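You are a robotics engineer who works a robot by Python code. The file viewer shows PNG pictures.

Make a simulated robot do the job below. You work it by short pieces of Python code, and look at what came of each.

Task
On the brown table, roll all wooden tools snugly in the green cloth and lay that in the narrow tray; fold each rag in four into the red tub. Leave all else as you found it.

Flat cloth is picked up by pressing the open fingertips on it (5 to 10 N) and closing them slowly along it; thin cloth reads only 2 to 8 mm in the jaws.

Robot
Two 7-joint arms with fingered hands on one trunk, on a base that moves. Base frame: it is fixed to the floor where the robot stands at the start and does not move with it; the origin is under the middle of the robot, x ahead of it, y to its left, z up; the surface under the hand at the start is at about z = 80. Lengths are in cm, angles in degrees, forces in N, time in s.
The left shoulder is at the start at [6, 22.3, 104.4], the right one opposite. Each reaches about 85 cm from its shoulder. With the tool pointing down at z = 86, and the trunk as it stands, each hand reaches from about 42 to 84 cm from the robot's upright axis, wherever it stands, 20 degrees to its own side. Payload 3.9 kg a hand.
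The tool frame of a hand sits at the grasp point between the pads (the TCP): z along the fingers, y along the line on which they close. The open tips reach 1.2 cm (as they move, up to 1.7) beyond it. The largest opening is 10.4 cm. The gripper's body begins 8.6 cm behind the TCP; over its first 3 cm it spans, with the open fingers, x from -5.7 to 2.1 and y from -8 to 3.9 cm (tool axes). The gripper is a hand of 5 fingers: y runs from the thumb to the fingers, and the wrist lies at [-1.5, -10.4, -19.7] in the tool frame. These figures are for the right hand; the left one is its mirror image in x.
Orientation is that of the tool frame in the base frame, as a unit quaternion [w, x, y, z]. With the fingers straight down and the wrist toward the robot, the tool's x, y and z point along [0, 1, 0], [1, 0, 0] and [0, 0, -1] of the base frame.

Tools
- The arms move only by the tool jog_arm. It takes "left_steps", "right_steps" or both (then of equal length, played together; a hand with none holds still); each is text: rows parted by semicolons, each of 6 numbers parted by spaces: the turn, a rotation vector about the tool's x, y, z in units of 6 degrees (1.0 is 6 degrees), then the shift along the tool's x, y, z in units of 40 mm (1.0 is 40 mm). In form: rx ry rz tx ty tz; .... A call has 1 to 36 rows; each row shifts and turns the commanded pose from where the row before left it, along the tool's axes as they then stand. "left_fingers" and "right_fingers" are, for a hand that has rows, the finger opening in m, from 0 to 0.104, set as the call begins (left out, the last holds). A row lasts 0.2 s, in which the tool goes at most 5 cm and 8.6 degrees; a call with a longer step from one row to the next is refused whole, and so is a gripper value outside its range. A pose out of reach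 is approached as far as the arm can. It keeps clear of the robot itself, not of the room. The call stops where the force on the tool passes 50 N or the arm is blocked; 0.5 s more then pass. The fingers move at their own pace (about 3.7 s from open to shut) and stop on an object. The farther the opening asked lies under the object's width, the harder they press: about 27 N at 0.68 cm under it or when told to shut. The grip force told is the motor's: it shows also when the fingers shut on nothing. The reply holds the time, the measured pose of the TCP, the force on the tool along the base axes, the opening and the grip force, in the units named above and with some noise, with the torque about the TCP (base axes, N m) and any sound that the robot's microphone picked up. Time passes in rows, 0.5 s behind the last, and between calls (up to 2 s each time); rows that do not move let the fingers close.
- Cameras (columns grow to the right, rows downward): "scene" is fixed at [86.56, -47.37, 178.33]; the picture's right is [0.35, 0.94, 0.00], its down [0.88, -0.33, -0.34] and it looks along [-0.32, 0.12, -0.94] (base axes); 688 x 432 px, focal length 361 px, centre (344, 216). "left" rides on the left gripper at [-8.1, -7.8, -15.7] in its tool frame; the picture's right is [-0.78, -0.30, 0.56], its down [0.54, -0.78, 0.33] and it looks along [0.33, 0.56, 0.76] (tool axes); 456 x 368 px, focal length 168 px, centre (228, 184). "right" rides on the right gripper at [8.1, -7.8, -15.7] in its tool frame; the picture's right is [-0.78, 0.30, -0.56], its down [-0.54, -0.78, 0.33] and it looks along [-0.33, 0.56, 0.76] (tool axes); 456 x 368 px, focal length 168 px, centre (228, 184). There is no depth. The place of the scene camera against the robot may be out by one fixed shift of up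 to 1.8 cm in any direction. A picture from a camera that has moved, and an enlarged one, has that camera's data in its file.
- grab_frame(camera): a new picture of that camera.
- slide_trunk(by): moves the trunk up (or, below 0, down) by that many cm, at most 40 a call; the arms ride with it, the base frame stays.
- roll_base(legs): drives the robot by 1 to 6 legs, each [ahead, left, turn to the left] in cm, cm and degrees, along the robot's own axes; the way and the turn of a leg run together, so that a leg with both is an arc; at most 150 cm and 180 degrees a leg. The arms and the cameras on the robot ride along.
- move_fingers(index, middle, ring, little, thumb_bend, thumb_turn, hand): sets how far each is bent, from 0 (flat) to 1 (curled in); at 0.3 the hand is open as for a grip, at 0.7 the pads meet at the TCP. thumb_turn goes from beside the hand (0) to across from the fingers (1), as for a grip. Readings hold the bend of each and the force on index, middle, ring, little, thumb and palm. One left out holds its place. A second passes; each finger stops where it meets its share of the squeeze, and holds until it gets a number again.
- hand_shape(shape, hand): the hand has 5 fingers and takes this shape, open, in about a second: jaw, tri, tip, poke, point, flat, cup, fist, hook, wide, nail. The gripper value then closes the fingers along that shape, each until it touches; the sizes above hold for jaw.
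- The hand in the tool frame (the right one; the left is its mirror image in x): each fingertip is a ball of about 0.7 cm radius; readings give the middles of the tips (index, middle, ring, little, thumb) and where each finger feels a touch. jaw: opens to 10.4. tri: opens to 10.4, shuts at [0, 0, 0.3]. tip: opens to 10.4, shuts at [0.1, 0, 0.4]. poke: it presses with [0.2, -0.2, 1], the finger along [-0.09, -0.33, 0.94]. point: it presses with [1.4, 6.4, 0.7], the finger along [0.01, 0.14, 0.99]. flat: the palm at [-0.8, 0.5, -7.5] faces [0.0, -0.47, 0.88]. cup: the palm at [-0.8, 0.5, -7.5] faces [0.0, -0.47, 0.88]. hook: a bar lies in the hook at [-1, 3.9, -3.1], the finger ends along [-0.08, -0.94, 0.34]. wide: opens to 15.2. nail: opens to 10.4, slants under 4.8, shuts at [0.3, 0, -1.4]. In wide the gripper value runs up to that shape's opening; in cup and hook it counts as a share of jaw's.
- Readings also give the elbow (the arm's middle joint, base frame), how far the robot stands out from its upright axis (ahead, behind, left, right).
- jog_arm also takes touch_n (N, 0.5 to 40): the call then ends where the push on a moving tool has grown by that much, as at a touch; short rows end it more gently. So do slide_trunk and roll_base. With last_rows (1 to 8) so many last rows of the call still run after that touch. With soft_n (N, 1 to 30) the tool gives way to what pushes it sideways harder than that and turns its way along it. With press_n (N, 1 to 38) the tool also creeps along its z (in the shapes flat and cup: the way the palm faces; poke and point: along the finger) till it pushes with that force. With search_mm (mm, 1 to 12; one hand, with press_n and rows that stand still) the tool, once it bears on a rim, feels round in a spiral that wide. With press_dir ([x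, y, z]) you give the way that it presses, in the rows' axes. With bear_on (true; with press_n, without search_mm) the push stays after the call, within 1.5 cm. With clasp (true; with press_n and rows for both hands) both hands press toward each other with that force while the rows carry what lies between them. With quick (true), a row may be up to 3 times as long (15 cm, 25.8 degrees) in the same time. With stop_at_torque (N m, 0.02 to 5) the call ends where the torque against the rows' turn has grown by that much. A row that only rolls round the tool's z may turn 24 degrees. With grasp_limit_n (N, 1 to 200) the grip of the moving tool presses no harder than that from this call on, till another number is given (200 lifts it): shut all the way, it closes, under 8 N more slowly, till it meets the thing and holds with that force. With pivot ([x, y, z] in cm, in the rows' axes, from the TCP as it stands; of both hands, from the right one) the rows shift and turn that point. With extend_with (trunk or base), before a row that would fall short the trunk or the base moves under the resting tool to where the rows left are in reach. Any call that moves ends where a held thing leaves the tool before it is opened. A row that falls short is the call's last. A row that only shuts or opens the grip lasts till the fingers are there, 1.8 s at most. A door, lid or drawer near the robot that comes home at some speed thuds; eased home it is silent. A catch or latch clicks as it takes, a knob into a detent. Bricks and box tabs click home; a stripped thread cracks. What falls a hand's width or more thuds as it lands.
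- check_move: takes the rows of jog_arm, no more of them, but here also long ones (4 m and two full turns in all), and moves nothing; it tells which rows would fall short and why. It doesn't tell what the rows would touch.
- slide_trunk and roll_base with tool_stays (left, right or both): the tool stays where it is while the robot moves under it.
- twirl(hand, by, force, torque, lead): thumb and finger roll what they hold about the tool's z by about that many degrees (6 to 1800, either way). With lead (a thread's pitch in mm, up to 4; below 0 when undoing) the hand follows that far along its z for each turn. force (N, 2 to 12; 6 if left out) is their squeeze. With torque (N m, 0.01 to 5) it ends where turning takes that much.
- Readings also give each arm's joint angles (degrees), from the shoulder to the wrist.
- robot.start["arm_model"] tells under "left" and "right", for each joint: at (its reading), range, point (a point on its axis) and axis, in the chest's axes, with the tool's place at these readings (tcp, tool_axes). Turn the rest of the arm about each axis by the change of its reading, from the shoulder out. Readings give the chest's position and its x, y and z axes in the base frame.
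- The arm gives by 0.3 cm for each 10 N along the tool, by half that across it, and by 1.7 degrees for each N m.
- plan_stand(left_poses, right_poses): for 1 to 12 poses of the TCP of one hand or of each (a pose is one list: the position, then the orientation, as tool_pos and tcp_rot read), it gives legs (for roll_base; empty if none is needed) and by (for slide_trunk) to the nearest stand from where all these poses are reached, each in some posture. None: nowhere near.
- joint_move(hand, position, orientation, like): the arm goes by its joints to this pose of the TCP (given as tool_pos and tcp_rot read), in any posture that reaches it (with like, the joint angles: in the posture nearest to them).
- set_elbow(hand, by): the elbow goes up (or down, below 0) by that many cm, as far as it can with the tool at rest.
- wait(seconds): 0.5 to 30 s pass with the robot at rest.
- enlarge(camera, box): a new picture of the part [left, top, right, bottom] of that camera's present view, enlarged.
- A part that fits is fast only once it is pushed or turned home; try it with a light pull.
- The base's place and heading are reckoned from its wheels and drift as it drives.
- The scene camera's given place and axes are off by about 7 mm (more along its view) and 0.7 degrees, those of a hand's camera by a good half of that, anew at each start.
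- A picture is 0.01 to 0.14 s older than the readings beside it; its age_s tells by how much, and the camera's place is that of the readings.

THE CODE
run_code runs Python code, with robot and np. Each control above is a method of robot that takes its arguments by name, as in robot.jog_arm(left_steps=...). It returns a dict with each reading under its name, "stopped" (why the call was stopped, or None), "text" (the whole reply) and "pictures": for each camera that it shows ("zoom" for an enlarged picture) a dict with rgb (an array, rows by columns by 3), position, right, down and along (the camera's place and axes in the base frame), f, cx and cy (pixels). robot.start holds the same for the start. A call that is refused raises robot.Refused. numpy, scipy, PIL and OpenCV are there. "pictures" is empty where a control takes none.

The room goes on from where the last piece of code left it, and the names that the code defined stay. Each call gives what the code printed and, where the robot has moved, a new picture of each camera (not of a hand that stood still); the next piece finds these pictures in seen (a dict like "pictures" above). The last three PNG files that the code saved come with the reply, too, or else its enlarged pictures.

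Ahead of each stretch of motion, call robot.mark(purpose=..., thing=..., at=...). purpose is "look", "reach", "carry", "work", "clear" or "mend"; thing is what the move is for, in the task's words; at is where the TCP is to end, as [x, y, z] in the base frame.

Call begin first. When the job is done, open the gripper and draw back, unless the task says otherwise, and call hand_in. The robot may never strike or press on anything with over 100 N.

Request:
begin()

```text
The code runs in /workdir/runs/start0.
t: 0.0
left_tool_pos: [52.71, -6.93, 93.44]
left_tcp_rot: [-0.001, 0.706, 0.708, 0.0]
left_force: [0.0, 0.0, 0.0]
left_wrist_torque: [0.0, 0.0, 0.0]
left_gripper_width: 10.37
left_gripper_force: 0.0
left_shape: jaw
left_bend: [0.3, 0.3, 0.3, 0.3, 0.3, 0.97]
left_finger forces: [0.1, 0.0, 0.0, 0.1, 0.0, 0.1]
left_fingertips: [[-0.62, 5.77, 0.32], [1.13, 5.96, 0.42], [2.75, 5.95, 0.0], [4.26, 5.62, -1.86], [0.0, -5.87, 0.22]]
left_joint angles: [104.4, 6.9, -79.0, 93.0, 57.7, -97.2, 81.0]
left_elbow: [38.7, 24.3, 107.3]
right_tool_pos: [37.91, -45.99, 95.76]
right_tcp_rot: [-0.001, 0.707, 0.707, 0.0]
right_force: [0.0, 0.0, 0.0]
right_wrist_torque: [0.0, 0.0, 0.0]
right_gripper_width: 10.37
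right_gripper_force: 0.1
right_shape: jaw
right_bend: [0.3, 0.3, 0.3, 0.3, 0.3, 0.97]
right_finger forces: [0.0, 0.1, 0.0, 0.0, 0.0, 0.1]
right_fingertips: [[0.53, 5.79, 0.31], [-1.09, 5.97, 0.42], [-2.82, 5.92, 0.04], [-4.35, 5.72, -1.93], [-0.09, -5.92, 0.16]]
right_joint angles: [47.5, 121.9, -34.9, 120.7, -73.4, 47.0, -166.3]
right_elbow: [-2.6, -50.7, 118.4]
trunk travel left (down, up): [-16.9, 22.2]
robot x, y, heading: [0.33, 0.03, 0.1]
stands out: [60.0, 43.0, 30.0, 58.0]
chest position: [2.2, -0.23, 105.05]
chest axes: [[0.9843, 0.0004, -0.1764], [0.0, 1.0, 0.0022], [0.1764, -0.0022, 0.9843]]
at 0 s; pictures: scene, right, left
```

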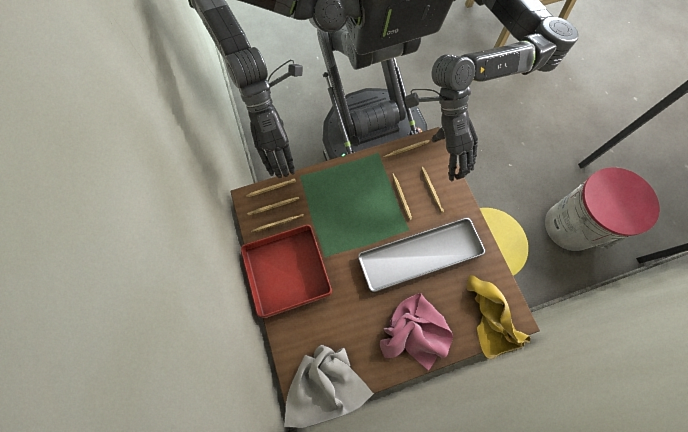

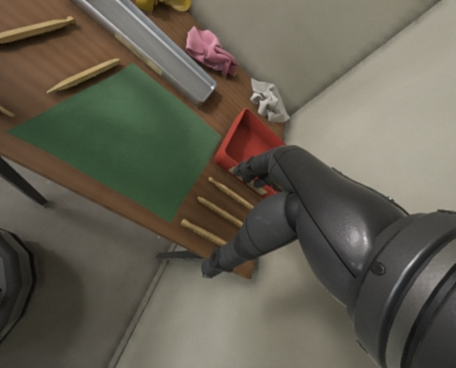

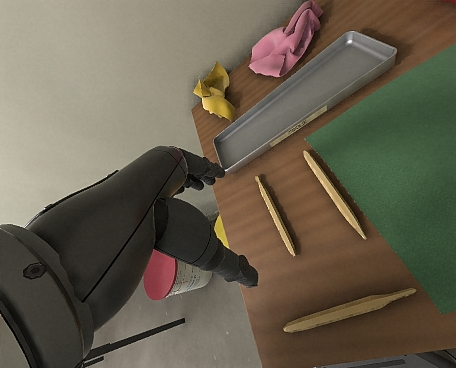

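```python
import json
print(robot.start.keys())
for k,v in robot.start['pictures'].items():
    print(k,{kk:(vv if kk!='rgb' else vv.shape) for kk,vv in v.items()})
print(robot.start['arm_model'])
r1=robot.enlarge(camera='scene',box=[220,110,560,432])
r2=robot.enlarge(camera='scene',box=[225,125,465,275])
r3=robot.enlarge(camera='scene',box=[270,262,550,432])
for r in (r1,r2,r3):
    v=r['pictures']['zoom'];print({kk:(vv if kk!='rgb' else vv.shape) for kk,vv in v.items()})
```

```text
dict_keys(['stopped', 'text', 't', 'left_tool_pos', 'left_tcp_rot', 'left_force', 'left_wrist_torque', 'left_gripper_width', 'left_gripper_force', 'left_shape', 'left_bend', 'left_finger forces', 'left_fingertips', 'left_joint angles', 'left_elbow', 'right_tool_pos', 'right_tcp_rot', 'right_force', 'right_wrist_torque', 'right_gripper_width', 'right_gripper_force', 'right_shape', 'right_bend', 'right_finger forces', 'right_fingertips', 'right_joint angles', 'right_elbow', 'trunk travel left (down, up)', 'robot x, y, heading', 'stands out', 'chest position', 'chest axes', 'pictures', 'arm_model'])
scene {'position': array([ 86.56, -47.37, 178.33]), 'right': array([0.3504, 0.9366, 0.    ]), 'down': array([ 0.8811, -0.3296, -0.3391]), 'along': array([-0.3176,  0.1188, -0.9407]), 'f': 361.0, 'cx': 344.0, 'cy': 216.0, 'age_s': 0.059, 'rgb': (432, 688, 3)}
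right {'position': array([ 30.13, -37.82, 111.47]), 'right': array([ 0.2969, -0.7765,  0.5557]), 'down': array([-0.7773, -0.5345, -0.3317]), 'along': array([ 0.5547, -0.3335, -0.7624]), 'f': 167.6, 'cx': 228.0, 'cy': 184.0, 'age_s': 0.026, 'rgb': (368, 456, 3)}
left {'position': array([ 44.91, -15.18, 109.14]), 'right': array([-0.2963, -0.7759, -0.5569]), 'down': array([-0.7778,  0.5345, -0.3308]), 'along': array([ 0.5543,  0.3351, -0.7619]), 'f': 167.6, 'cx': 228.0, 'cy': 184.0, 'age_s': 0.037, 'rgb': (368, 456, 3)}
{'left': {'at': [104.41, 6.87, -79.04, 93.04, 57.71, -97.17, 80.99], 'range': [[-66.0, 170.0], [-23.0, 147.0], [-147.0, 147.0], [2.0, 144.0], [-164.0, 164.0], [-115.0, 115.0], [-172.0, 172.0]], 'point': [[3.88, 15.59, 0.01], [3.89, 22.54, 0.0], [13.33, 23.71, 2.43], [35.51, 24.51, 8.55], [37.58, 15.17, 11.02], [37.88, -4.96, 15.18], [41.92, -4.97, 11.44]], 'axis': [[-0.0004, -1.0, 0.0022], [-0.2499, 0.0022, 0.9683], [-0.9614, -0.1198, -0.2479], [0.2673, -0.1909, -0.9445], [-0.0147, 0.9792, -0.2021], [-0.6716, -0.1594, -0.7235], [-0.7331, 0.002, 0.6801]], 'slides': [False, False, False, False, False, False, False], 'tcp': [51.64, -6.52, -2.39], 'tool_axes': [[-0.0005, 1.0, -0.0034], [0.9844, 0.0011, 0.1762], [0.1762, -0.0033, -0.9844]]}, 'right': {'at': [47.55, 121.94, -34.92, 120.7, -73.36, 47.0, -166.33], 'range': [[-66.0, 170.0], [-23.0, 147.0], [-147.0, 147.0], [2.0, 144.0], [-164.0, 164.0], [-115.0, 115.0], [-172.0, 172.0]], 'point': [[3.87, -15.12, 0.08], [3.87, -22.07, 0.1], [0.03, -30.4, 3.62], [-7.12, -50.45, 12.4], [2.65, -50.54, 13.85], [22.87, -46.99, 15.01], [26.91, -47.01, 11.27]], 'axis': [[-0.0004, -1.0, 0.0022], [-0.6742, -0.0013, -0.7386], [-0.3911, -0.8476, 0.3586], [-0.1277, 0.4358, 0.8909], [0.9834, 0.1726, 0.0566], [-0.1603, 0.9711, -0.1766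], [0.7332, -0.0027, -0.6801]], 'slides': [False, False, False, False, False, False, False], 'tcp': [36.63, -45.56, -2.57], 'tool_axes': [[0.0004, 1.0, -0.0035], [0.9843, 0.0002, 0.1763], [0.1763, -0.0035, -0.9843]]}}
{'position': array([ 86.56, -47.37, 178.33]), 'right': array([0.3504, 0.9366, 0.    ]), 'down': array([ 0.8811, -0.3296, -0.3391]), 'along': array([-0.3176,  0.1188, -0.9407]), 'f': 484.4, 'cx': 282.3, 'cy': 142.2, 'age_s': 0.059, 'rgb': (432, 688, 3)}
{'position': array([ 86.56, -47.37, 178.33]), 'right': array([0.3504, 0.9366, 0.    ]), 'down': array([ 0.8811, -0.3296, -0.3391]), 'along': array([-0.3176,  0.1188, -0.9407]), 'f': 1035.0, 'cx': 341.1, 'cy': 261.9, 'age_s': 0.059, 'rgb': (432, 688, 3)}
{'position': array([ 86.56, -47.37, 178.33]), 'right': array([0.3504, 0.9366, 0.    ]), 'down': array([ 0.8811, -0.3296, -0.3391]), 'along': array([-0.3176,  0.1188, -0.9407]), 'f': 887.1, 'cx': 181.8, 'cy': -98.7, 'age_s': 0.059, 'rgb': (432, 688, 3)}
at 0 s; pictures: 002_zoom.png, 003_zoom.png, 004_zoom.png
```

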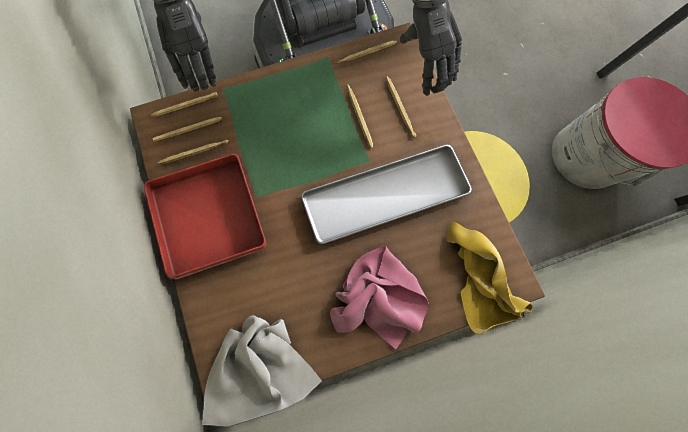

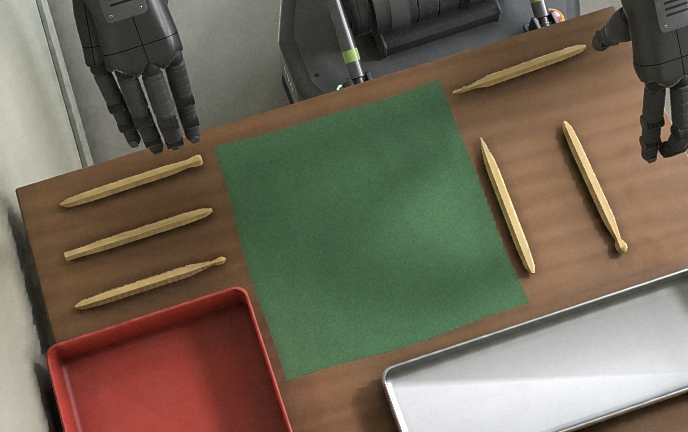

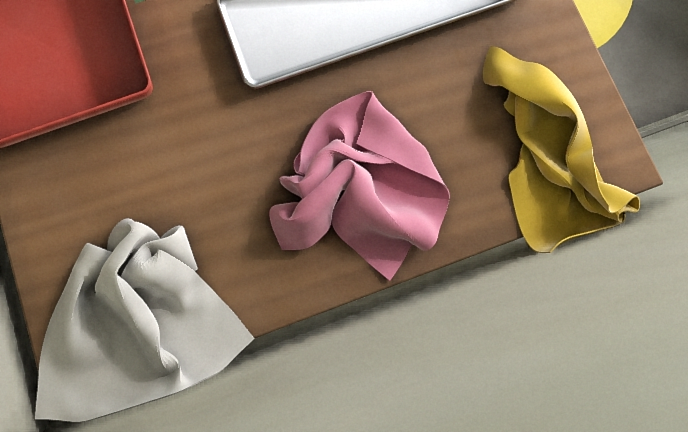

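```python
import cv2
from PIL import Image, ImageDraw
from scipy.spatial.transform import Rotation as Rot
def ray(p,u,v):
    d=np.array(p['along'])+np.array(p['right'])*(u-p['cx'])/p['f']+np.array(p['down'])*(v-p['cy'])/p['f']
    return np.array(p['position'],float),d/np.linalg.norm(d)
def bp(p,u,v,z=80.):
    o,d=ray(p,u,v); return o+d*(z-o[2])/d[2]
def proj(p,P):
    P=np.asarray(P,float)-p['position']
    w=P@p['along']
    return np.stack([p['cx']+p['f']*(P@p['right'])/w,p['cy']+p['f']*(P@p['down'])/w],-1)
def tri(obs):
    A=np.zeros((3,3));b=np.zeros(3)
    for p,u,v in obs:
        o,d=ray(p,u,v);M=np.eye(3)-np.outer(d,d);A+=M;b+=M@o
    X=np.linalg.solve(A,b)
    return X,[float(np.linalg.norm(np.cross(X-ray(p,u,v)[0],ray(p,u,v)[1]))) for p,u,v in obs]
def ortho(p,x0,x1,y0,y1,z=80.,s=12,grid=5,name=None):
    # picture: up = +x, left = +y (as seen by robot)
    H=int((x1-x0)*s);W=int((y1-y0)*s)
    xs=x1-(np.arange(H)+.5)/s; ys=y1-(np.arange(W)+.5)/s
    X,Y=np.meshgrid(xs,ys,indexing='ij')
    P=np.stack([X,Y,np.full_like(X,z)],-1)
    uv=proj(p,P).astype(np.float32)
    behind=((P-p['position'])@p['along'])<1
    uv[behind]=-100
    im=cv2.remap(np.ascontiguousarray(p['rgb']),uv[...,0]-.5,uv[...,1]-.5,cv2.INTER_CUBIC)
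    raw=im.copy()
    I=Image.fromarray(im);d=ImageDraw.Draw(I,'RGBA')
    if grid:
        for x in np.arange(np.ceil(x0/grid)*grid,x1,grid):
            r=(x1-x)*s;d.line([(0,r),(W,r)],fill=(0,255,255,70));d.text((2,r-11),'%g'%x,fill=(255,255,0,255))
        for y in np.arange(np.ceil(y0/grid)*grid,y1,grid):
            c=(y1-y)*s;d.line([(c,0),(c,H)],fill=(0,255,255,70));d.text((c+2,2),'%g'%y,fill=(255,255,0,255))
    if name:I.save(name)
    return I,raw
S0=robot.start['pictures']
Z0=r1['pictures']['zoom']
ortho(Z0,25,110,-75,10,z=80,s=11,name='o_scene.png')
ortho(S0['left'],25,110,-75,10,z=80,s=11,name='o_left.png')
ortho(S0['right'],25,110,-75,10,z=80,s=11,name='o_right.png')
```

```text
at 0 s; pictures: o_scene.png, o_left.png, o_right.png
```

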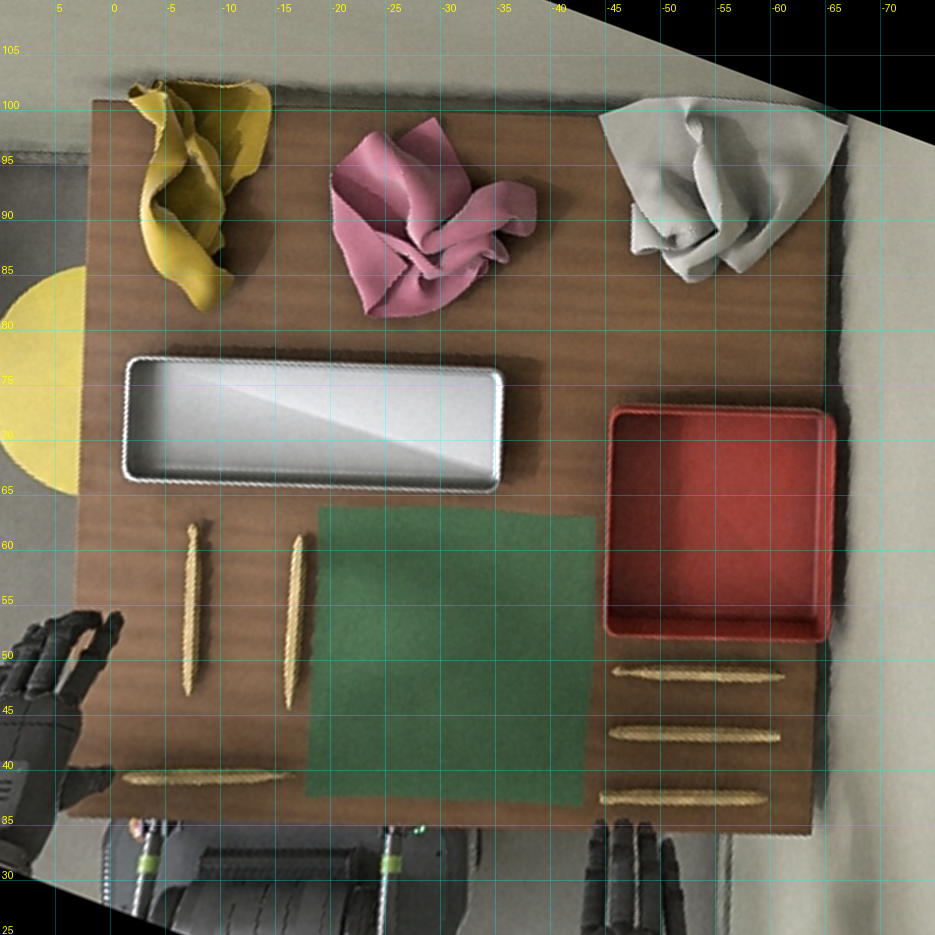

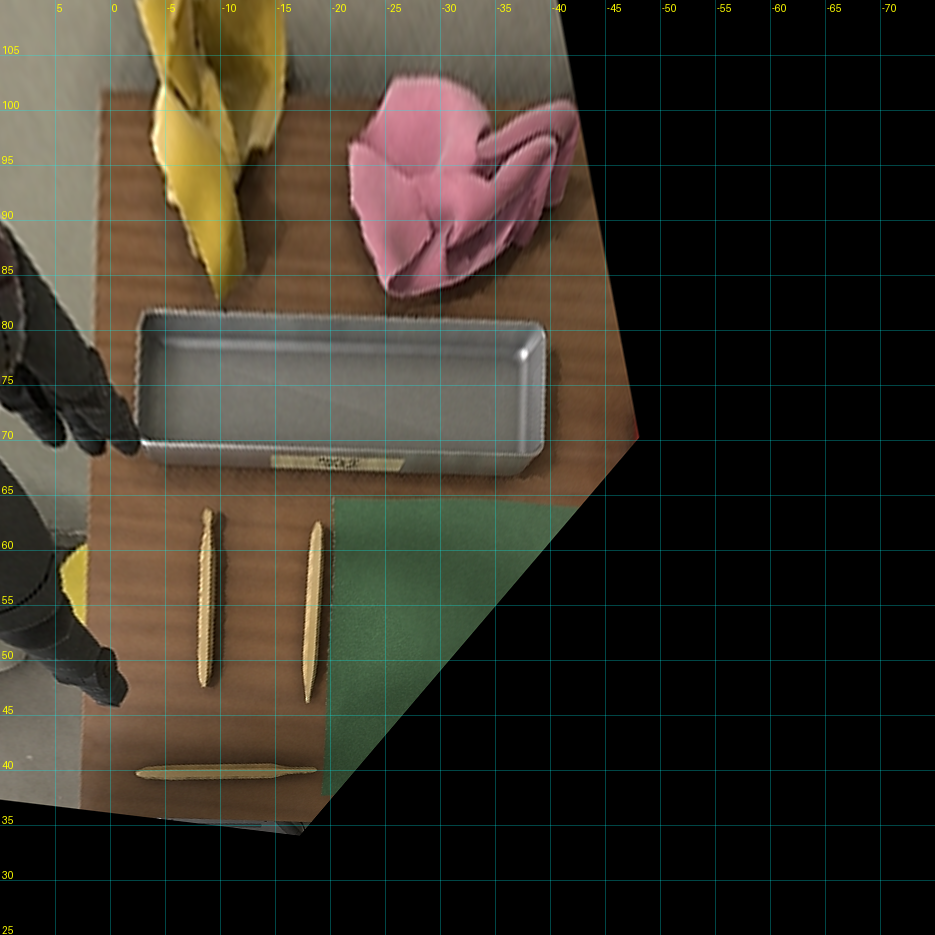

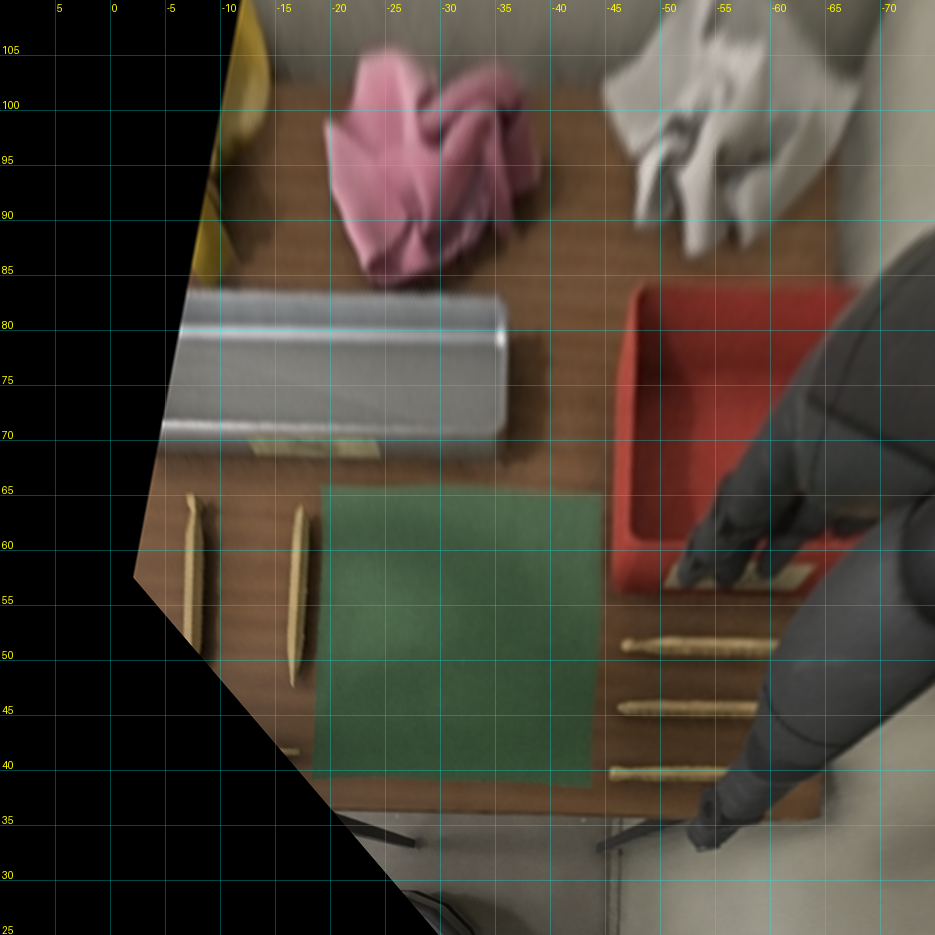

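```python
a=robot.enlarge(camera='left',box=[180,0,420,194])
b=robot.enlarge(camera='left',box=[235,140,456,350])
c=robot.enlarge(camera='right',box=[130,0,320,160])
ZL1,ZL2,ZR1=[r['pictures']['zoom'] for r in (a,b,c)]
```

```text
at 0 s; pictures: 005_zoom.png, 006_zoom.png, 007_zoom.png
```

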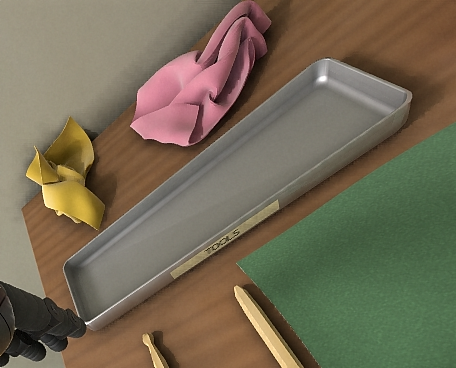

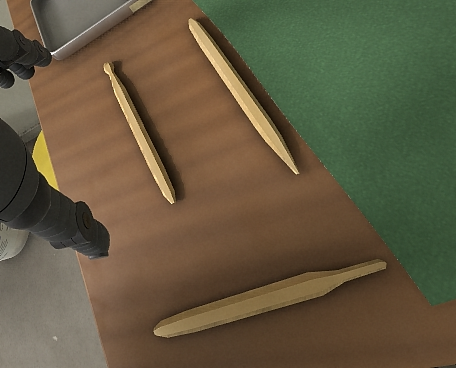

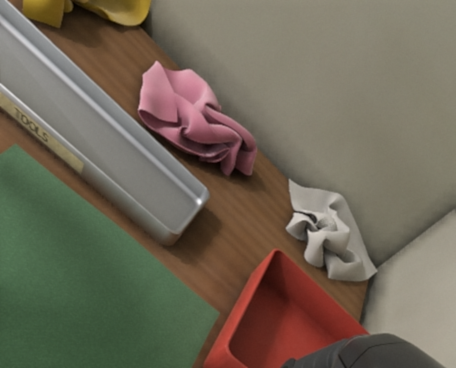

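```python
import time
sc=S0['scene']
for n,(u,v) in dict(rw1=(218,50),rw2=(235,110),rw3=(252,175),fw1=(535,310),fw2=(688,258)).items(): print(n,bp(sc,u,v,0).round(1))
a=robot.enlarge(camera='scene',box=[200,0,600,200])
b=robot.enlarge(camera='right',box=[0,130,280,368])
ortho(sc,-60,120,-100,80,z=0,s=5,grid=10,name='floor.png')
Image.fromarray(a['pictures']['zoom']['rgb']).resize((1376,864),Image.BICUBIC).save('rob.png')
Image.fromarray(b['pictures']['zoom']['rgb']).resize((912,736),Image.BICUBIC).save('rob2.png')
Q=[0,0.7071,0.7071,0]
for nm,kw in dict(tools=dict(left_poses=[[40,-10,81]+Q,[45,-31,82]+Q],right_poses=[[38,-53,81]+Q,[50,-53,81]+Q,[45,-31,82]+Q]),
   grey=dict(right_poses=[[88,-52,83]+Q]),pink=dict(right_poses=[[85,-28,83]+Q]),yel=dict(left_poses=[[85,-8,83]+Q])).items():
    print(nm,robot.plan_stand(**kw)['text'])
```

```text
rw1 [-105.5  -60.2    0. ]
rw2 [-58.1 -61.6   0. ]
rw3 [-13.6 -63.7   0. ]
fw1 [103.4  44.2   0. ]
fw2 [108.2 129.6   0. ]
tools legs: [[0.0, -15.0, 0.0]]
by: 0.0
grey legs: [[22.5, -30.0, 0.0]]
by: 0.0
pink legs: [[7.5, 0.0, 0.0], [0.0, 0.0, 30.0]]
by: -10.0
yel legs: [[15.0, -22.5, 0.0]]
by: -10.0
at 0 s; pictures: scene, floor.png, rob.png, rob2.png
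```

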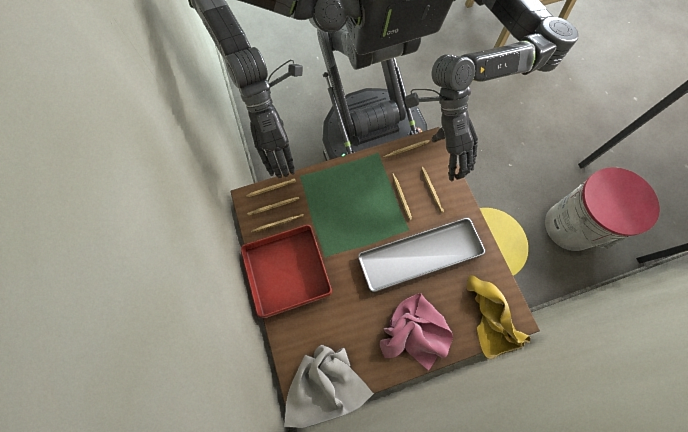

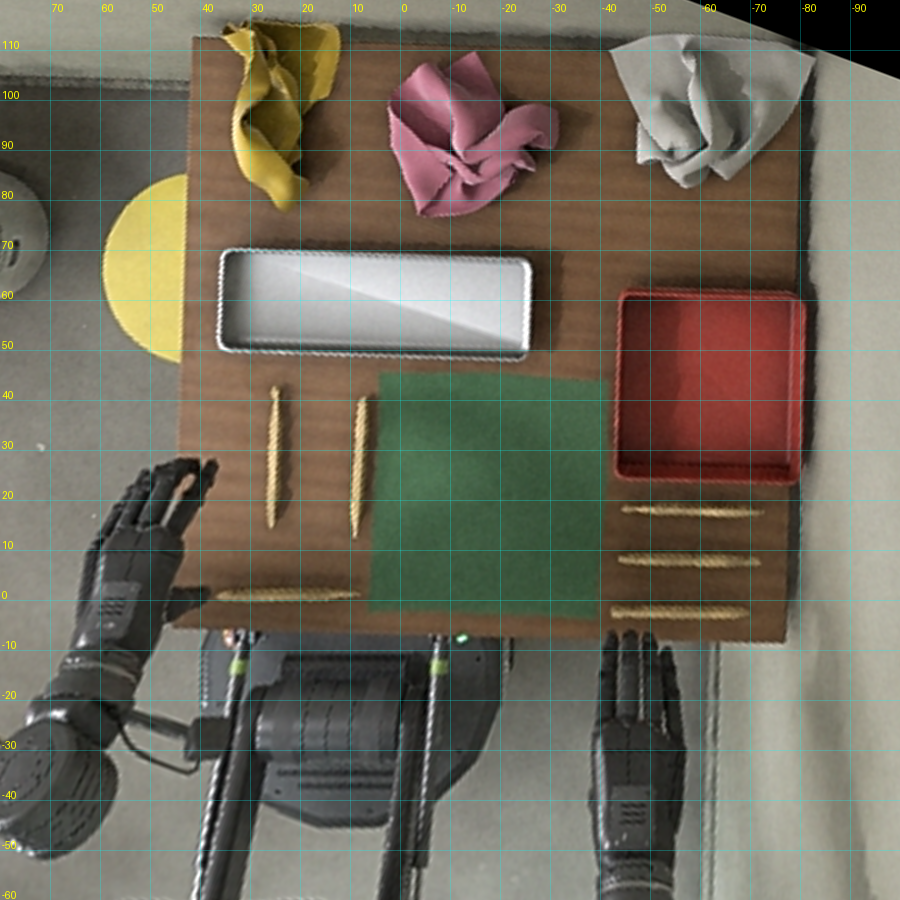

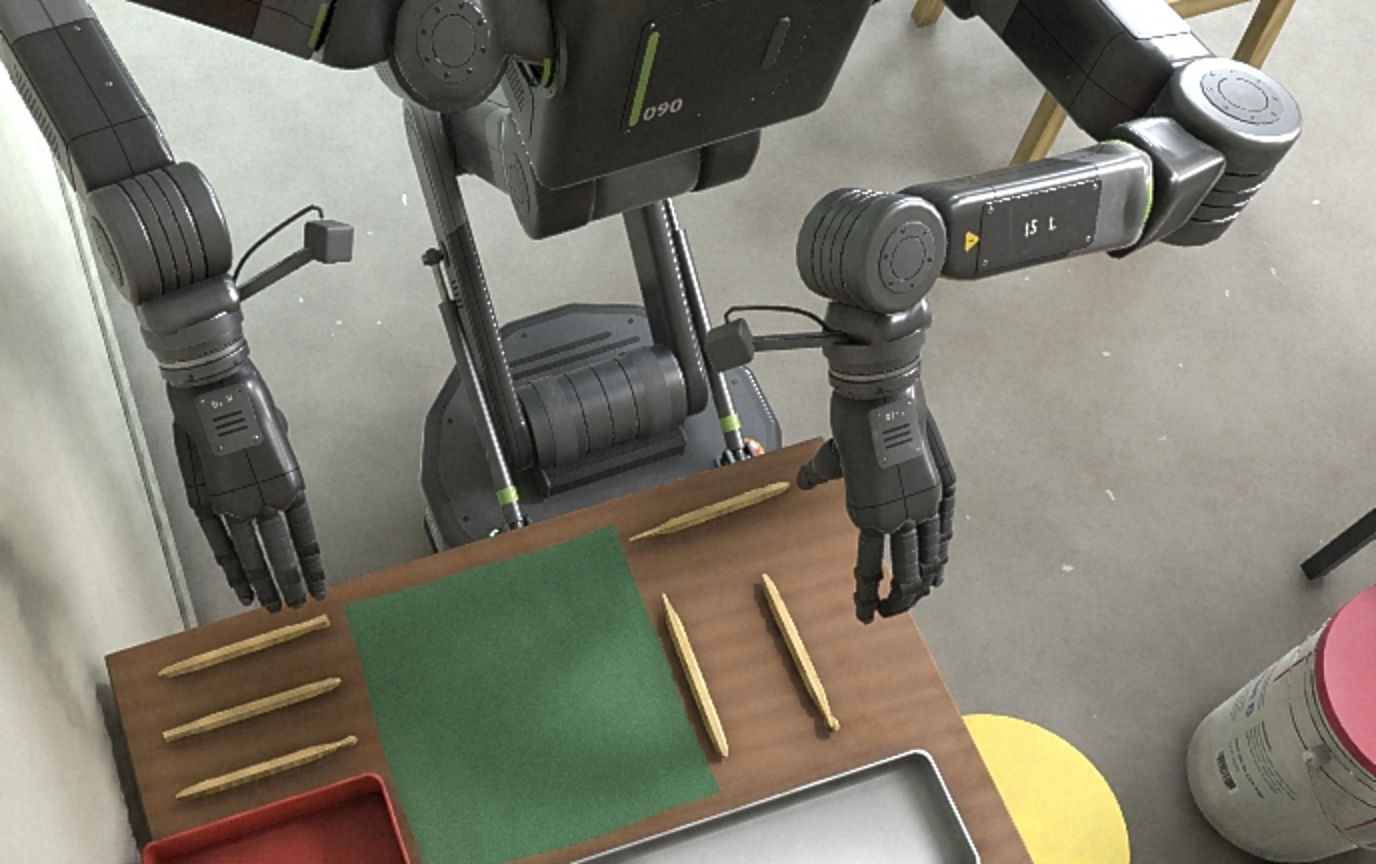

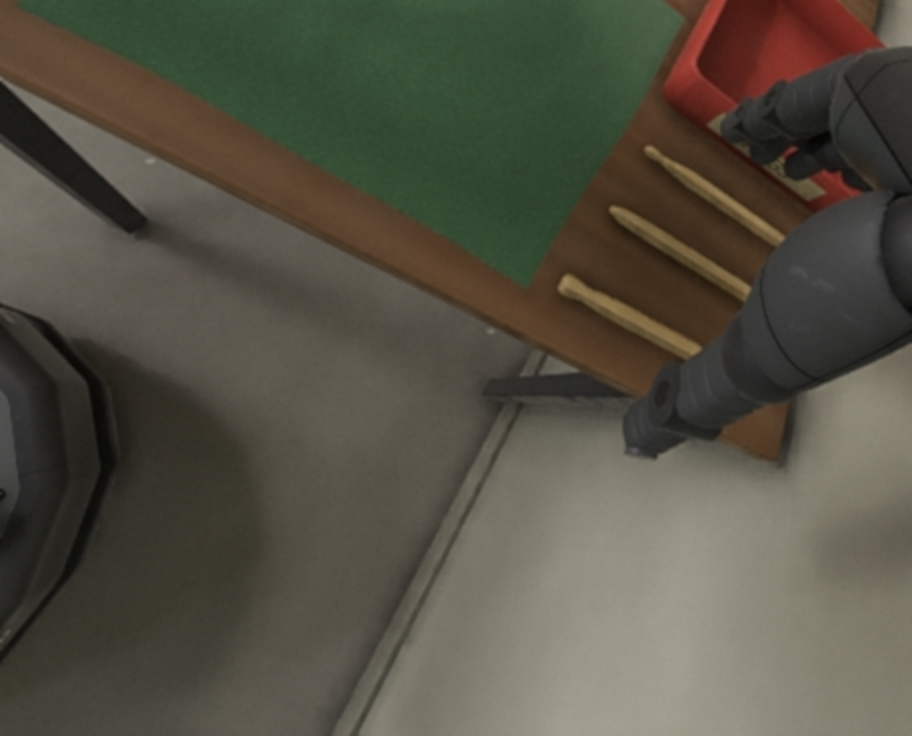

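```python
from scipy.spatial.transform import Slerp
from scipy.optimize import least_squares
rc=S0['right']
for n,(u,v) in dict(legL=(48,203),legR=(156,254),wall1=(178,237),wall2=(103,365),base=(35,280)).items(): print(n,bp(rc,u,v,0).round(1))
ST={'r':robot.start}
def q2R(q): return Rot.from_quat([q[1],q[2],q[3],q[0]]).as_matrix()
def R2q(R):
    q=Rot.from_matrix(R).as_quat(); return [float(q[3]),float(q[0]),float(q[1]),float(q[2])]
RD=np.array([[0,1,0],[1,0,0],[0,0,-1.]]).T
def ori(yaw=0,pitch=0,roll=0):
    # yaw about base z (+ = to the left); pitch + = fingers lean forward (wrist lower); roll about horizontal finger-line
    return Rot.from_euler('z',yaw,degrees=True).as_matrix()@Rot.from_euler('x',roll,degrees=True).as_matrix()@Rot.from_euler('y',-pitch,degrees=True).as_matrix()@RD
def pose(h,r=None):
    r=r or ST['r']; return np.array(r[h+'_tool_pos'],float),q2R(r[h+'_tcp_rot'])
def rows_from(p,R,seq):
    out=[]
    for p2,R2 in seq:
        t=R.T@(np.asarray(p2,float)-p)/4.; w=Rot.from_matrix(R.T@R2).as_rotvec(degrees=True)/6.
        out.append(' '.join('%.4f'%x for x in list(w)+list(t))); p,R=np.asarray(p2,float),R2
    return '; '.join(out)
AM=robot.start['arm_model']
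def fk(h,q,allp=False):
    m=AM[h];R=np.eye(3);t=np.zeros(3);pts=[]
    for i in range(7):
        a=np.array(m['axis'][i]);a/=np.linalg.norm(a);p=np.array(m['point'][i])
        pts.append(R@p+t)
        Ri=Rot.from_rotvec(a*np.radians(q[i]-m['at'][i])).as_matrix()
        t=t+R@(p-Ri@p);R=R@Ri
    P=R@np.array(m['tcp'])+t;T=R@np.array(m['tool_axes']).T
    return (P,T,pts) if allp else (P,T)
def chest(r=None):
    r=r or ST['r']; return np.array(r['chest position'],float),np.array(r['chest axes'],float).T
c,C=chest()
for h in ('left','right'):
    P,T,pts=fk(h,robot.start[h+'_joint angles'],True);print(h,(c+C@P).round(1),[(c+C@x).round(1).tolist() for x in pts])
p,R=pose('right')
print(robot.check_move(right_steps=rows_from(p,R,[(np.array([45,-40,90.]),ori(30))])))
p,R=pose('left')
print(robot.check_move(left_steps=rows_from(p,R,[(np.array([45,-31,82.]),ori(0)),(np.array([55,-31,82.]),ori(0)),(np.array([65,-31,82.]),ori(0))]))['text'])
print([x for x in dir(robot) if not x.startswith('_')])
```

```text
legL [41.9 -2.7  0. ]
legR [ 40.2 -59.6   0. ]
wall1 [ 53.9 -67.    0. ]
wall2 [ -6.6 -61.9   0. ]
base [ 13.9 -20.    0. ]
left [52.6 -6.7 93.6] [[6.0, 15.4, 104.4], [6.0, 22.3, 104.4], [15.7, 23.5, 105.1], [38.7, 24.3, 107.3], [41.1, 15.0, 109.3], [42.2, -5.2, 113.3], [45.5, -5.2, 108.9]]
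right [ 37.8 -45.8  95.9] [[6.0, -15.3, 104.4], [6.0, -22.3, 104.4], [2.9, -30.6, 108.5], [-2.6, -50.7, 118.4], [7.3, -50.8, 118.1], [27.4, -47.2, 115.7], [30.7, -47.2, 111.3]]
{'stopped': None, 'text': 'right hand would fall short: row 1 (row 1: joint 7 at its end (1 is at the shoulder); short by 6.8 cm and 19.0 degrees; another posture of the arm reaches the last pose; with extend_with the robot looks for a place from which the rows are in reach)\nright fingertips at the last pose, as now bent (base frame): [[49.6, -36.5, 89.8], [50.6, -37.9, 89.7], [51.4, -39.4, 90.1], [52.0, -40.8, 92.0], [39.8, -42.9, 89.9]]', 'right hand would fall short': 'row 1 (row 1: joint 7 at its end (1 is at the shoulder); short by 6.8 cm and 19.0 degrees; another posture of the arm reaches the last pose; with extend_with the robot looks for a place from which the rows are in reach)', 'right fingertips at the last pose, as now bent (base frame)': [[49.6, -36.5, 89.8], [50.6, -37.9, 89.7], [51.4, -39.4, 90.1], [52.0, -40.8, 92.0], [39.8, -42.9, 89.9]], 'pictures': {}}
left hand would fall short: row 1, 2, 3 (row 1: joint 2 at its end (1 is at the shoulder); short by 7.5 cm and 0.0 degrees; no clear posture reaches the last pose from here; it does with the base 0.0 cm ahead and -20.0 to the left; with extend_with the robot looks for a place from which the rows are in reach)
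left fingertips at the last pose, as now bent (base frame): [[70.7, -31.5, 81.9], [70.8, -29.8, 81.8], [70.9, -28.1, 82.2], [70.6, -26.6, 84.1], [59.0, -30.9, 82.0]]
['Refused', 'start']
at 0 s; pictures: scene
```

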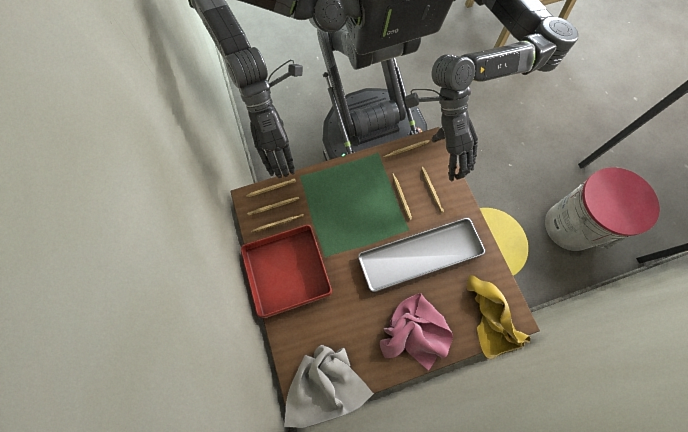

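```python
def rodr(a,th):
    K=np.array([[0,-a[2],a[1]],[a[2],0,-a[0]],[-a[1],a[0],0]]);return np.eye(3)+np.sin(th)*K+(1-np.cos(th))*K@K
_M={h:dict(ax=[np.array(a)/np.linalg.norm(a) for a in AM[h]['axis']],pt=[np.array(p) for p in AM[h]['point']],at=np.array(AM[h]['at']),rg=np.array(AM[h]['range']),tcp=np.array(AM[h]['tcp']),T=Rot.from_matrix(np.array(AM[h]['tool_axes']).T).as_matrix()) for h in AM}
def fk2(h,q):
    m=_M[h];R=np.eye(3);t=np.zeros(3);pts=[];axs=[]
    for i in range(7):
        a=m['ax'][i];p=m['pt'][i];pts.append(R@p+t);axs.append(R@a)
        Ri=rodr(a,np.radians(q[i]-m['at'][i]));t=t+R@(p-Ri@p);R=R@Ri
    return R@m['tcp']+t,R@m['T'],np.array(pts),np.array(axs)
def ik(h,P,T,q0,ch,elb=None,it=80,lim=True):
    c,C=ch;Pc=C.T@(np.asarray(P,float)-c);Tc=C.T@T;q=np.array(q0,float);rg=_M[h]['rg']
    for k in range(it):
        p,R,pts,axs=fk2(h,q)
        e=np.r_[Pc-p,20*Rot.from_matrix(Tc@R.T).as_rotvec()]
        J=np.vstack([np.cross(axs,p-pts).T,20*axs.T])
        Jp=J.T@np.linalg.inv(J@J.T+0.5*np.eye(6));dq=Jp@e
        if elb is not None:
            Je=np.zeros((3,7));Je[:,:3]=np.cross(axs[:3],pts[3]-pts[:3]).T
            n=np.linalg.svd(J)[2][-1];g=Je@n;ee=C.T@(np.asarray(elb,float)-c)-pts[3]
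            dq=dq+n*np.clip(0.5*(g@ee)/(g@g+1),-.15,.15)
        mx=np.abs(dq).max()
        if mx>.3:dq*=.3/mx
        q=q+np.degrees(dq)
        if lim:q=np.clip(q,rg[:,0],rg[:,1])
        if mx<1e-4:break
    p,R,pts,axs=fk2(h,q)
    err=np.linalg.norm(np.r_[Pc-p,20*Rot.from_matrix(Tc@R.T).as_rotvec()])
    return q,err,c+C@pts[3],float(np.min(np.minimum(q-rg[:,0],rg[:,1]-q)))
CH0=chest(robot.start)
def stand(dx,dy,hd,dz=0):
    Rz=Rot.from_euler('z',hd,degrees=True).as_matrix();return Rz@CH0[0]+[dx,dy,dz],Rz@CH0[1]
rng=np.random.default_rng(0)
def sols(h,P,T,ch,elb,n=25):
    out=[];rg=_M[h]['rg']
    for i in range(n):
        q,e,E,m=ik(h,P,T,rng.uniform(rg[:,0]*.8,rg[:,1]*.8),ch,elb)
        if e<.1 and not any(np.abs(q-o[0]).max()<15 for o in out): out.append((q,E,m))
    return out
ch=stand(0,-15,0)
for h,P,el in (('right',[45,-35,82],[15,-50,85]),('left',[45,-25,82],[25,20,85]),('right',[38,-53,82],[10,-50,85])):
    print(h,P)
    for q,E,m in sols(h,P,ori(0),ch,el): print('  ',q.round(0),E.round(0),round(m))
```

```text
right [45, -35, 82]
   [  38.   30.  -20.  133.   26. -112.   37.] [ 21. -53.  80.] 3
   [  38.   30.  -20.  133. -154.  112. -143.] [ 21. -53.  80.] 3
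left [45, -25, 82]
   [  68.   -4.  -66.  104.   19. -115.   73.] [34.  3. 88.] 0
   [  68.   -4.  -66.  104. -161.  115. -107.] [34.  3. 88.] 0
right [38, -53, 82]
   [  16.   30.   31.  135.   43. -111.    3.] [ 10. -54.  77.] 4
at 0 s; pictures: none, as the robot has not moved
```

```python
QN={'right':np.array([38,40,-20,110,26,-90,37.]),'left':np.array([60,20,-50,100,25,-90,50.])}
def family(h,P,T,ch,q0=None):
    q0=QN[h] if q0 is None else q0
    c,C=ch;sh=c+C@_M[h]['pt'][1];W=np.asarray(P,float)+T@np.array([-1.5 if h=='right' else 1.5,-10.4,-19.7])
    ax=W-sh;L=np.linalg.norm(ax);ax/=L
    dn=np.array([0,0,-1.]);dn-=ax*(dn@ax);dn/=np.linalg.norm(dn);sd=np.cross(dn,ax)*(1 if h=='right' else -1)
    out=[];q=q0
    for sw in range(0,136,15):
        el=sh+ax*L*.55+25*(np.cos(np.radians(sw))*dn+np.sin(np.radians(sw))*sd)
        q2,e,E,m=ik(h,P,T,q,ch,el,it=30,lim=False)
        if e<.3: out.append((sw,q2,E,m));q=q2
    return out
def best(h,P,T,ch,wall=-55):
    f=[o for o in family(h,P,T,ch) if o[2][1]>wall and (o[2][0]<27 or o[2][2]>90)]
    if not f:return None
    return max(f,key=lambda o:o[3])
tests=[('right',[39,-53,81],0,0),('right',[50,-53,81],0,0),('right',[39,-38,81],0,0),('right',[64,-38,83],0,0),('right',[45,-38,83],0,28),('right',[74,-27,84],0,0),
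('left',[40,-9,81],0,0),('left',[55,-8,81],-90,0),('left',[39,-24,81],0,0),('left',[64,-24,83],0,0),('left',[45,-24,83],0,28),('left',[74,-12,84],0,0)]
t0=time.time()
for st in [(0,-15,0,0),(0,-15,0,12),(0,-15,0,20),(0,-20,0,12),(0,-15,-15,12),(5,-15,-15,15),(5,-20,-10,18),(0,-10,-25,12)]:
    ch=stand(*st);res=[best(h,P,ori(y,p),ch) for h,P,y,p in tests]
    print(st,[None if o is None else (o[0],round(o[3])) for o in res])
print(time.time()-t0)
```

```text
(0, -15, 0, 0) [(15, 2), (15, 10), (30, -1), (135, 2), (0, -2), (90, 40), (135, 9), (90, 49), (105, 22), (90, 20), (120, 14), (90, 26)]
(0, -15, 0, 12) [(0, 18), (30, 35), (0, 8), (45, 42), (0, 12), (90, 37), (0, 17), (90, 53), (90, 22), (75, 18), (30, 24), (90, 22)]
(0, -15, 0, 20) [(15, 28), (30, 46), (0, 19), (60, 56), (15, 25), (75, 29), (15, 27), (90, 48), (75, 25), (75, 14), (45, 27), None]
(0, -20, 0, 12) [(0, 13), (15, 29), (15, 8), (45, 40), (0, 12), (90, 29), (0, 13), (90, 51), (105, 27), (90, 27), (15, 27), (90, 31)]
(0, -15, -15, 12) [(30, 27), (30, 38), (15, 19), (90, 41), (0, 21), None, (0, 7), (90, 55), (105, 24), (90, 42), (15, 26), (90, 52)]
(5, -15, -15, 15) [(0, 22), (30, 40), (0, 13), (60, 44), (0, 18), (90, 16), (0, 5), (60, 45), (105, 21), (90, 40), (0, 25), (90, 54)]
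(5, -20, -10, 18) [(0, 19), (15, 36), (15, 15), (45, 40), (0, 20), (75, 17), (0, 8), (75, 53), (0, 21), (90, 44), (0, 30), (90, 54)]
(0, -10, -25, 12) [(45, 40), (45, 50), (30, 28), (90, 27), (15, 30), None, (0, 6), (75, 47), (105, 22), (90, 40), (15, 20), (90, 52)]
3.550828456878662
at 0 s; pictures: none, as the robot has not moved
```

```python
def upd(r):
    if 'left_tool_pos' in r and 'right_tool_pos' in r: ST['r']=r
    else:
        d=dict(ST['r']);d.update({k:v for k,v in r.items()});ST['r']=d
    return r
def brief(r,hs=('left','right')):
    print('t',r.get('t'),'stopped:',r.get('stopped'))
    for h in hs:
        if h+'_tool_pos' in r:
            print(' ',h,'pos',r[h+'_tool_pos'],'F',r[h+'_force'],'w',r[h+'_gripper_width'],'gf',r[h+'_gripper_force'],'ff',r[h+'_finger forces'],'elb',r[h+'_elbow'],'q',[round(x) for x in r[h+'_joint angles']])
robot.mark(purpose='reach',thing='wooden tools',at=[38,-53,86])
t0=time.time()
r=upd(robot.slide_trunk(by=16));print(r['text']);print(time.time()-t0)
```

```text
t: 2.6
left_tool_pos: [52.72, -6.98, 109.34]
left_tcp_rot: [0.0, 0.707, 0.708, 0.001]
left_force: [-0.1, 0.1, 0.1]
left_wrist_torque: [-0.02, 0.0, 0.0]
left_gripper_width: 10.37
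left_gripper_force: 0.0
left_shape: jaw
left_bend: [0.3, 0.3, 0.3, 0.3, 0.3, 0.97]
left_finger forces: [0.0, 0.1, 0.0, 0.0, 0.0, 0.1]
left_fingertips: [[-0.62, 5.77, 0.32], [1.13, 5.96, 0.42], [2.75, 5.95, 0.0], [4.26, 5.62, -1.86], [0.0, -5.87, 0.22]]
left_joint angles: [78.1, -0.4, -58.8, 83.5, 34.4, -104.4, 61.5]
left_elbow: [33.6, 20.4, 115.2]
right_tool_pos: [37.9, -45.99, 111.68]
right_tcp_rot: [0.001, 0.707, 0.707, 0.002]
right_force: [-0.5, -0.2, -0.2]
right_wrist_torque: [0.03, -0.09, 0.0]
right_gripper_width: 10.37
right_gripper_force: 0.1
right_shape: jaw
right_bend: [0.3, 0.3, 0.3, 0.3, 0.3, 0.97]
right_finger forces: [0.0, 0.0, 0.0, 0.0, 0.0, 0.1]
right_fingertips: [[0.53, 5.79, 0.31], [-1.09, 5.97, 0.42], [-2.82, 5.92, 0.04], [-4.35, 5.72, -1.93], [-0.09, -5.92, 0.16]]
right_joint angles: [37.0, 106.7, -27.5, 115.0, -85.5, 57.5, -160.3]
right_elbow: [-2.2, -53.9, 129.4]
trunk travel left (down, up): [-32.9, 6.2]
robot x, y, heading: [0.33, 0.03, 0.1]
stands out: [60.0, 35.0, 28.0, 61.0]
chest position: [-2.46, -0.32, 121.49]
chest axes: [[0.9999, 0.0001, -0.0162], [0.0, 1.0, 0.0026], [0.0162, -0.0026, 0.9999]]
1.9644536972045898
at 3 s; pictures: scene, right, left
```

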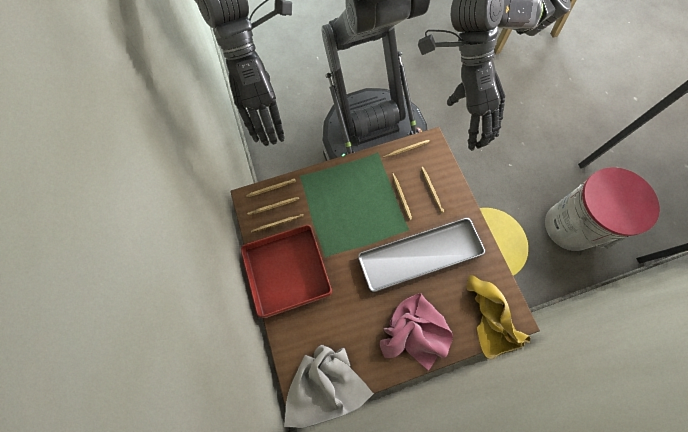

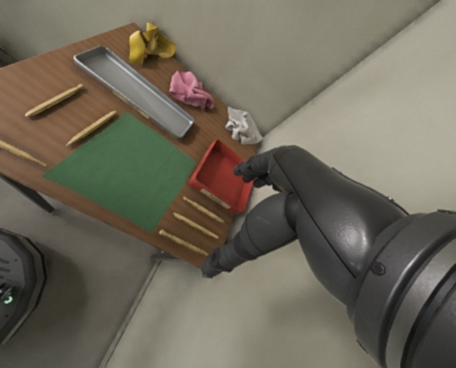

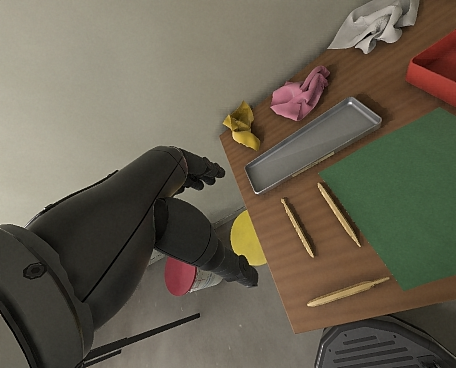

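```python
S1={k:dict(v) for k,v in seen.items()}
def zoom(cam,box): return robot.enlarge(camera=cam,box=[int(x) for x in box])['pictures']['zoom']
ZL3=zoom('left',[260,95,456,335]); ZR3=zoom('right',[20,95,260,285]); ZS1=zoom('scene',[225,120,465,275])
def greenmask(rgb):
    a=rgb.astype(float);return (a[...,1]-a[...,0])/(a.sum(-1)+30)
def green_corners(p,z=81):
    # corners by line fits near each corner in the rectified picture
    s=20;x0,x1,y0,y1=32,70,-50,-13
    I,raw=ortho(p,x0,x1,y0,y1,z=z,s=s,grid=0)
    g=cv2.GaussianBlur(greenmask(raw),(0,0),1.5);valid=cv2.erode((raw.sum(-1)>0).astype(np.uint8),np.ones((15,15)))>0
    m=(g>-0.005)&valid
    cs,_=cv2.findContours(m.astype(np.uint8),cv2.RETR_EXTERNAL,cv2.CHAIN_APPROX_NONE);c=max(cs,key=cv2.contourArea)[:,0,:].astype(float)
    XY=np.c_[x1-(c[:,1]+.5)/s,y1-(c[:,0]+.5)/s]
    ok=cv2.erode(valid.astype(np.uint8),np.ones((7,7)))[c[:,1].astype(int),c[:,0].astype(int)]>0
    out={}
    for n,d in dict(FL=(1,1),FR=(1,-1),NL=(-1,1),NR=(-1,-1)).items():
        i=np.argmax(XY@np.array(d));c0=XY[i];dd=np.linalg.norm(XY-c0,axis=1);sel=(dd>.8)&(dd<4)
        if not ok[dd<4].all(): continue
        A=XY[sel];hor=np.abs(A[:,0]-c0[0])<np.abs(A[:,1]-c0[1])
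        if hor.sum()<10 or (~hor).sum()<10: continue
        k1=np.polyfit(A[hor,1],A[hor,0],1);k2=np.polyfit(A[~hor,0],A[~hor,1],1)
        x=(k1[0]*k2[1]+k1[1])/(1-k1[0]*k2[0]);y=k2[0]*x+k2[1]
        out[n]=(np.array([x,y]),proj(p,[x,y,z]))
    return out
for n,p in dict(s=ZS1,l0=S0['left'],r0=S0['right'],l1=ZL3,r1=ZR3).items():
    print(n,{k:v[0].round(2).tolist() for k,v in green_corners(p).items()})
```

```text
s {'FL': [64.19, -19.19], 'FR': [63.22, -44.17], 'NL': [37.95, -17.97], 'NR': [37.08, -43.04]}
l0 {'FL': [64.03, -20.19]}
r0 {'FL': [64.66, -19.82], 'FR': [63.91, -44.48], 'NR': [38.1, -43.45]}
l1 {'FL': [63.92, -20.18], 'NL': [37.87, -19.1]}
r1 {'FL': [64.88, -19.85], 'FR': [64.05, -44.54], 'NL': [38.99, -18.86], 'NR': [38.17, -43.59]}
at 3 s; pictures: 020_zoom.png, 021_zoom.png, 022_zoom.png
```

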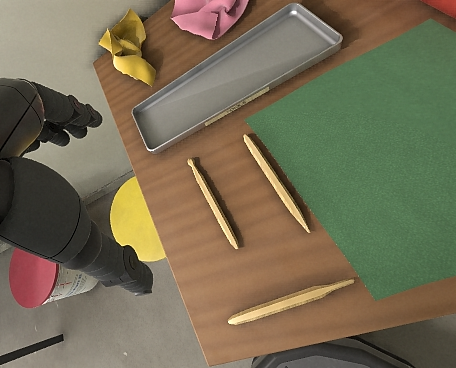

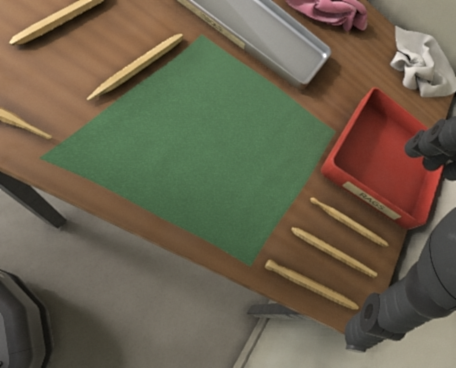

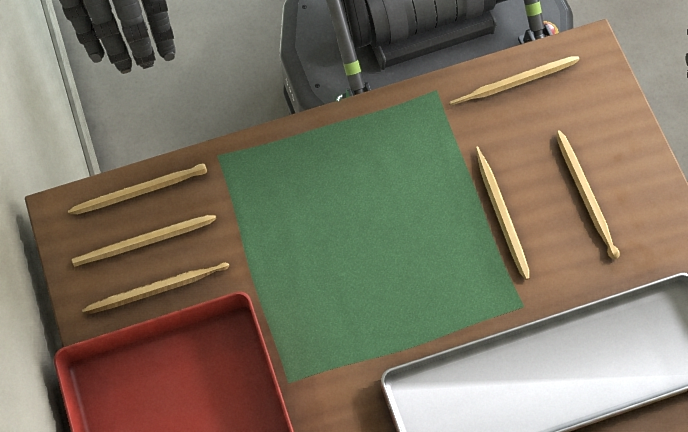

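```python
CH1=chest()
def stand(dx,dy,hd,dz=0,ch=None):
    ch=ch or CH1
    Rz=Rot.from_euler('z',hd,degrees=True).as_matrix();return Rz@ch[0]+[dx,dy,dz],Rz@ch[1]
tests=[('right',[38,-53,80],0,0),('right',[50,-53,80],0,0),('right',[39,-38,81],0,0),('right',[64,-38,83],0,0),('right',[45,-38,83],0,28),('right',[73,-26,84],0,10),
('left',[40,-9,80],0,0),('left',[55,-8,80],-90,0),('left',[39,-24,81],0,0),('left',[64,-24,83],0,0),('left',[45,-24,83],0,28),('left',[73,-13,84],0,10)]
for st in [(3,-15,0),(5,-20,0),(5,-20,-10),(8,-20,-10),(8,-20,-5),(5,-15,-10),(3,-20,-15),(8,-22,-15)]:
    ch=stand(*st);res=[best(h,P,ori(y,p),ch,wall=-54) for h,P,y,p in tests]
    print(st,[None if o is None else (o[0],round(o[3])) for o in res])
```

```text
(3, -15, 0) [(15, 26), (30, 46), (0, 17), (60, 55), (15, 22), (90, 36), (15, 27), (90, 47), (90, 23), (75, 13), (45, 26), (90, 22)]
(5, -20, 0) [(15, 19), (15, 37), (0, 14), (30, 39), (0, 20), (90, 33), (0, 20), (75, 54), (90, 26), (75, 26), (30, 33), (90, 35)]
(5, -20, -10) [(15, 25), (15, 36), (15, 21), (45, 36), (0, 25), (90, 14), (0, 14), (90, 56), (0, 22), (90, 40), (15, 33), (90, 51)]
(8, -20, -10) [(15, 20), (15, 36), (15, 16), (45, 39), (0, 21), (75, 22), (0, 11), (90, 57), (0, 20), (90, 42), (15, 30), (90, 54)]
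(8, -20, -5) [(0, 17), (15, 36), (0, 13), (30, 37), (0, 18), (75, 30), (0, 13), (90, 58), (0, 22), (75, 36), (15, 32), (90, 47)]
(5, -15, -10) [(15, 29), (30, 47), (0, 20), (75, 48), (15, 25), (90, 22), (0, 18), (75, 59), (105, 24), (75, 31), (15, 27), (90, 43)]
(3, -20, -15) [(15, 31), (15, 34), (15, 27), (90, 32), (15, 31), None, (0, 14), (90, 56), (105, 23), (90, 45), (15, 32), (90, 56)]
(8, -22, -15) [(0, 22), (15, 34), (15, 19), (45, 32), (0, 24), (75, 10), (0, 7), (75, 53), (0, 19), (90, 45), (0, 25), (90, 58)]
at 3 s; pictures: none, as the robot has not moved
```

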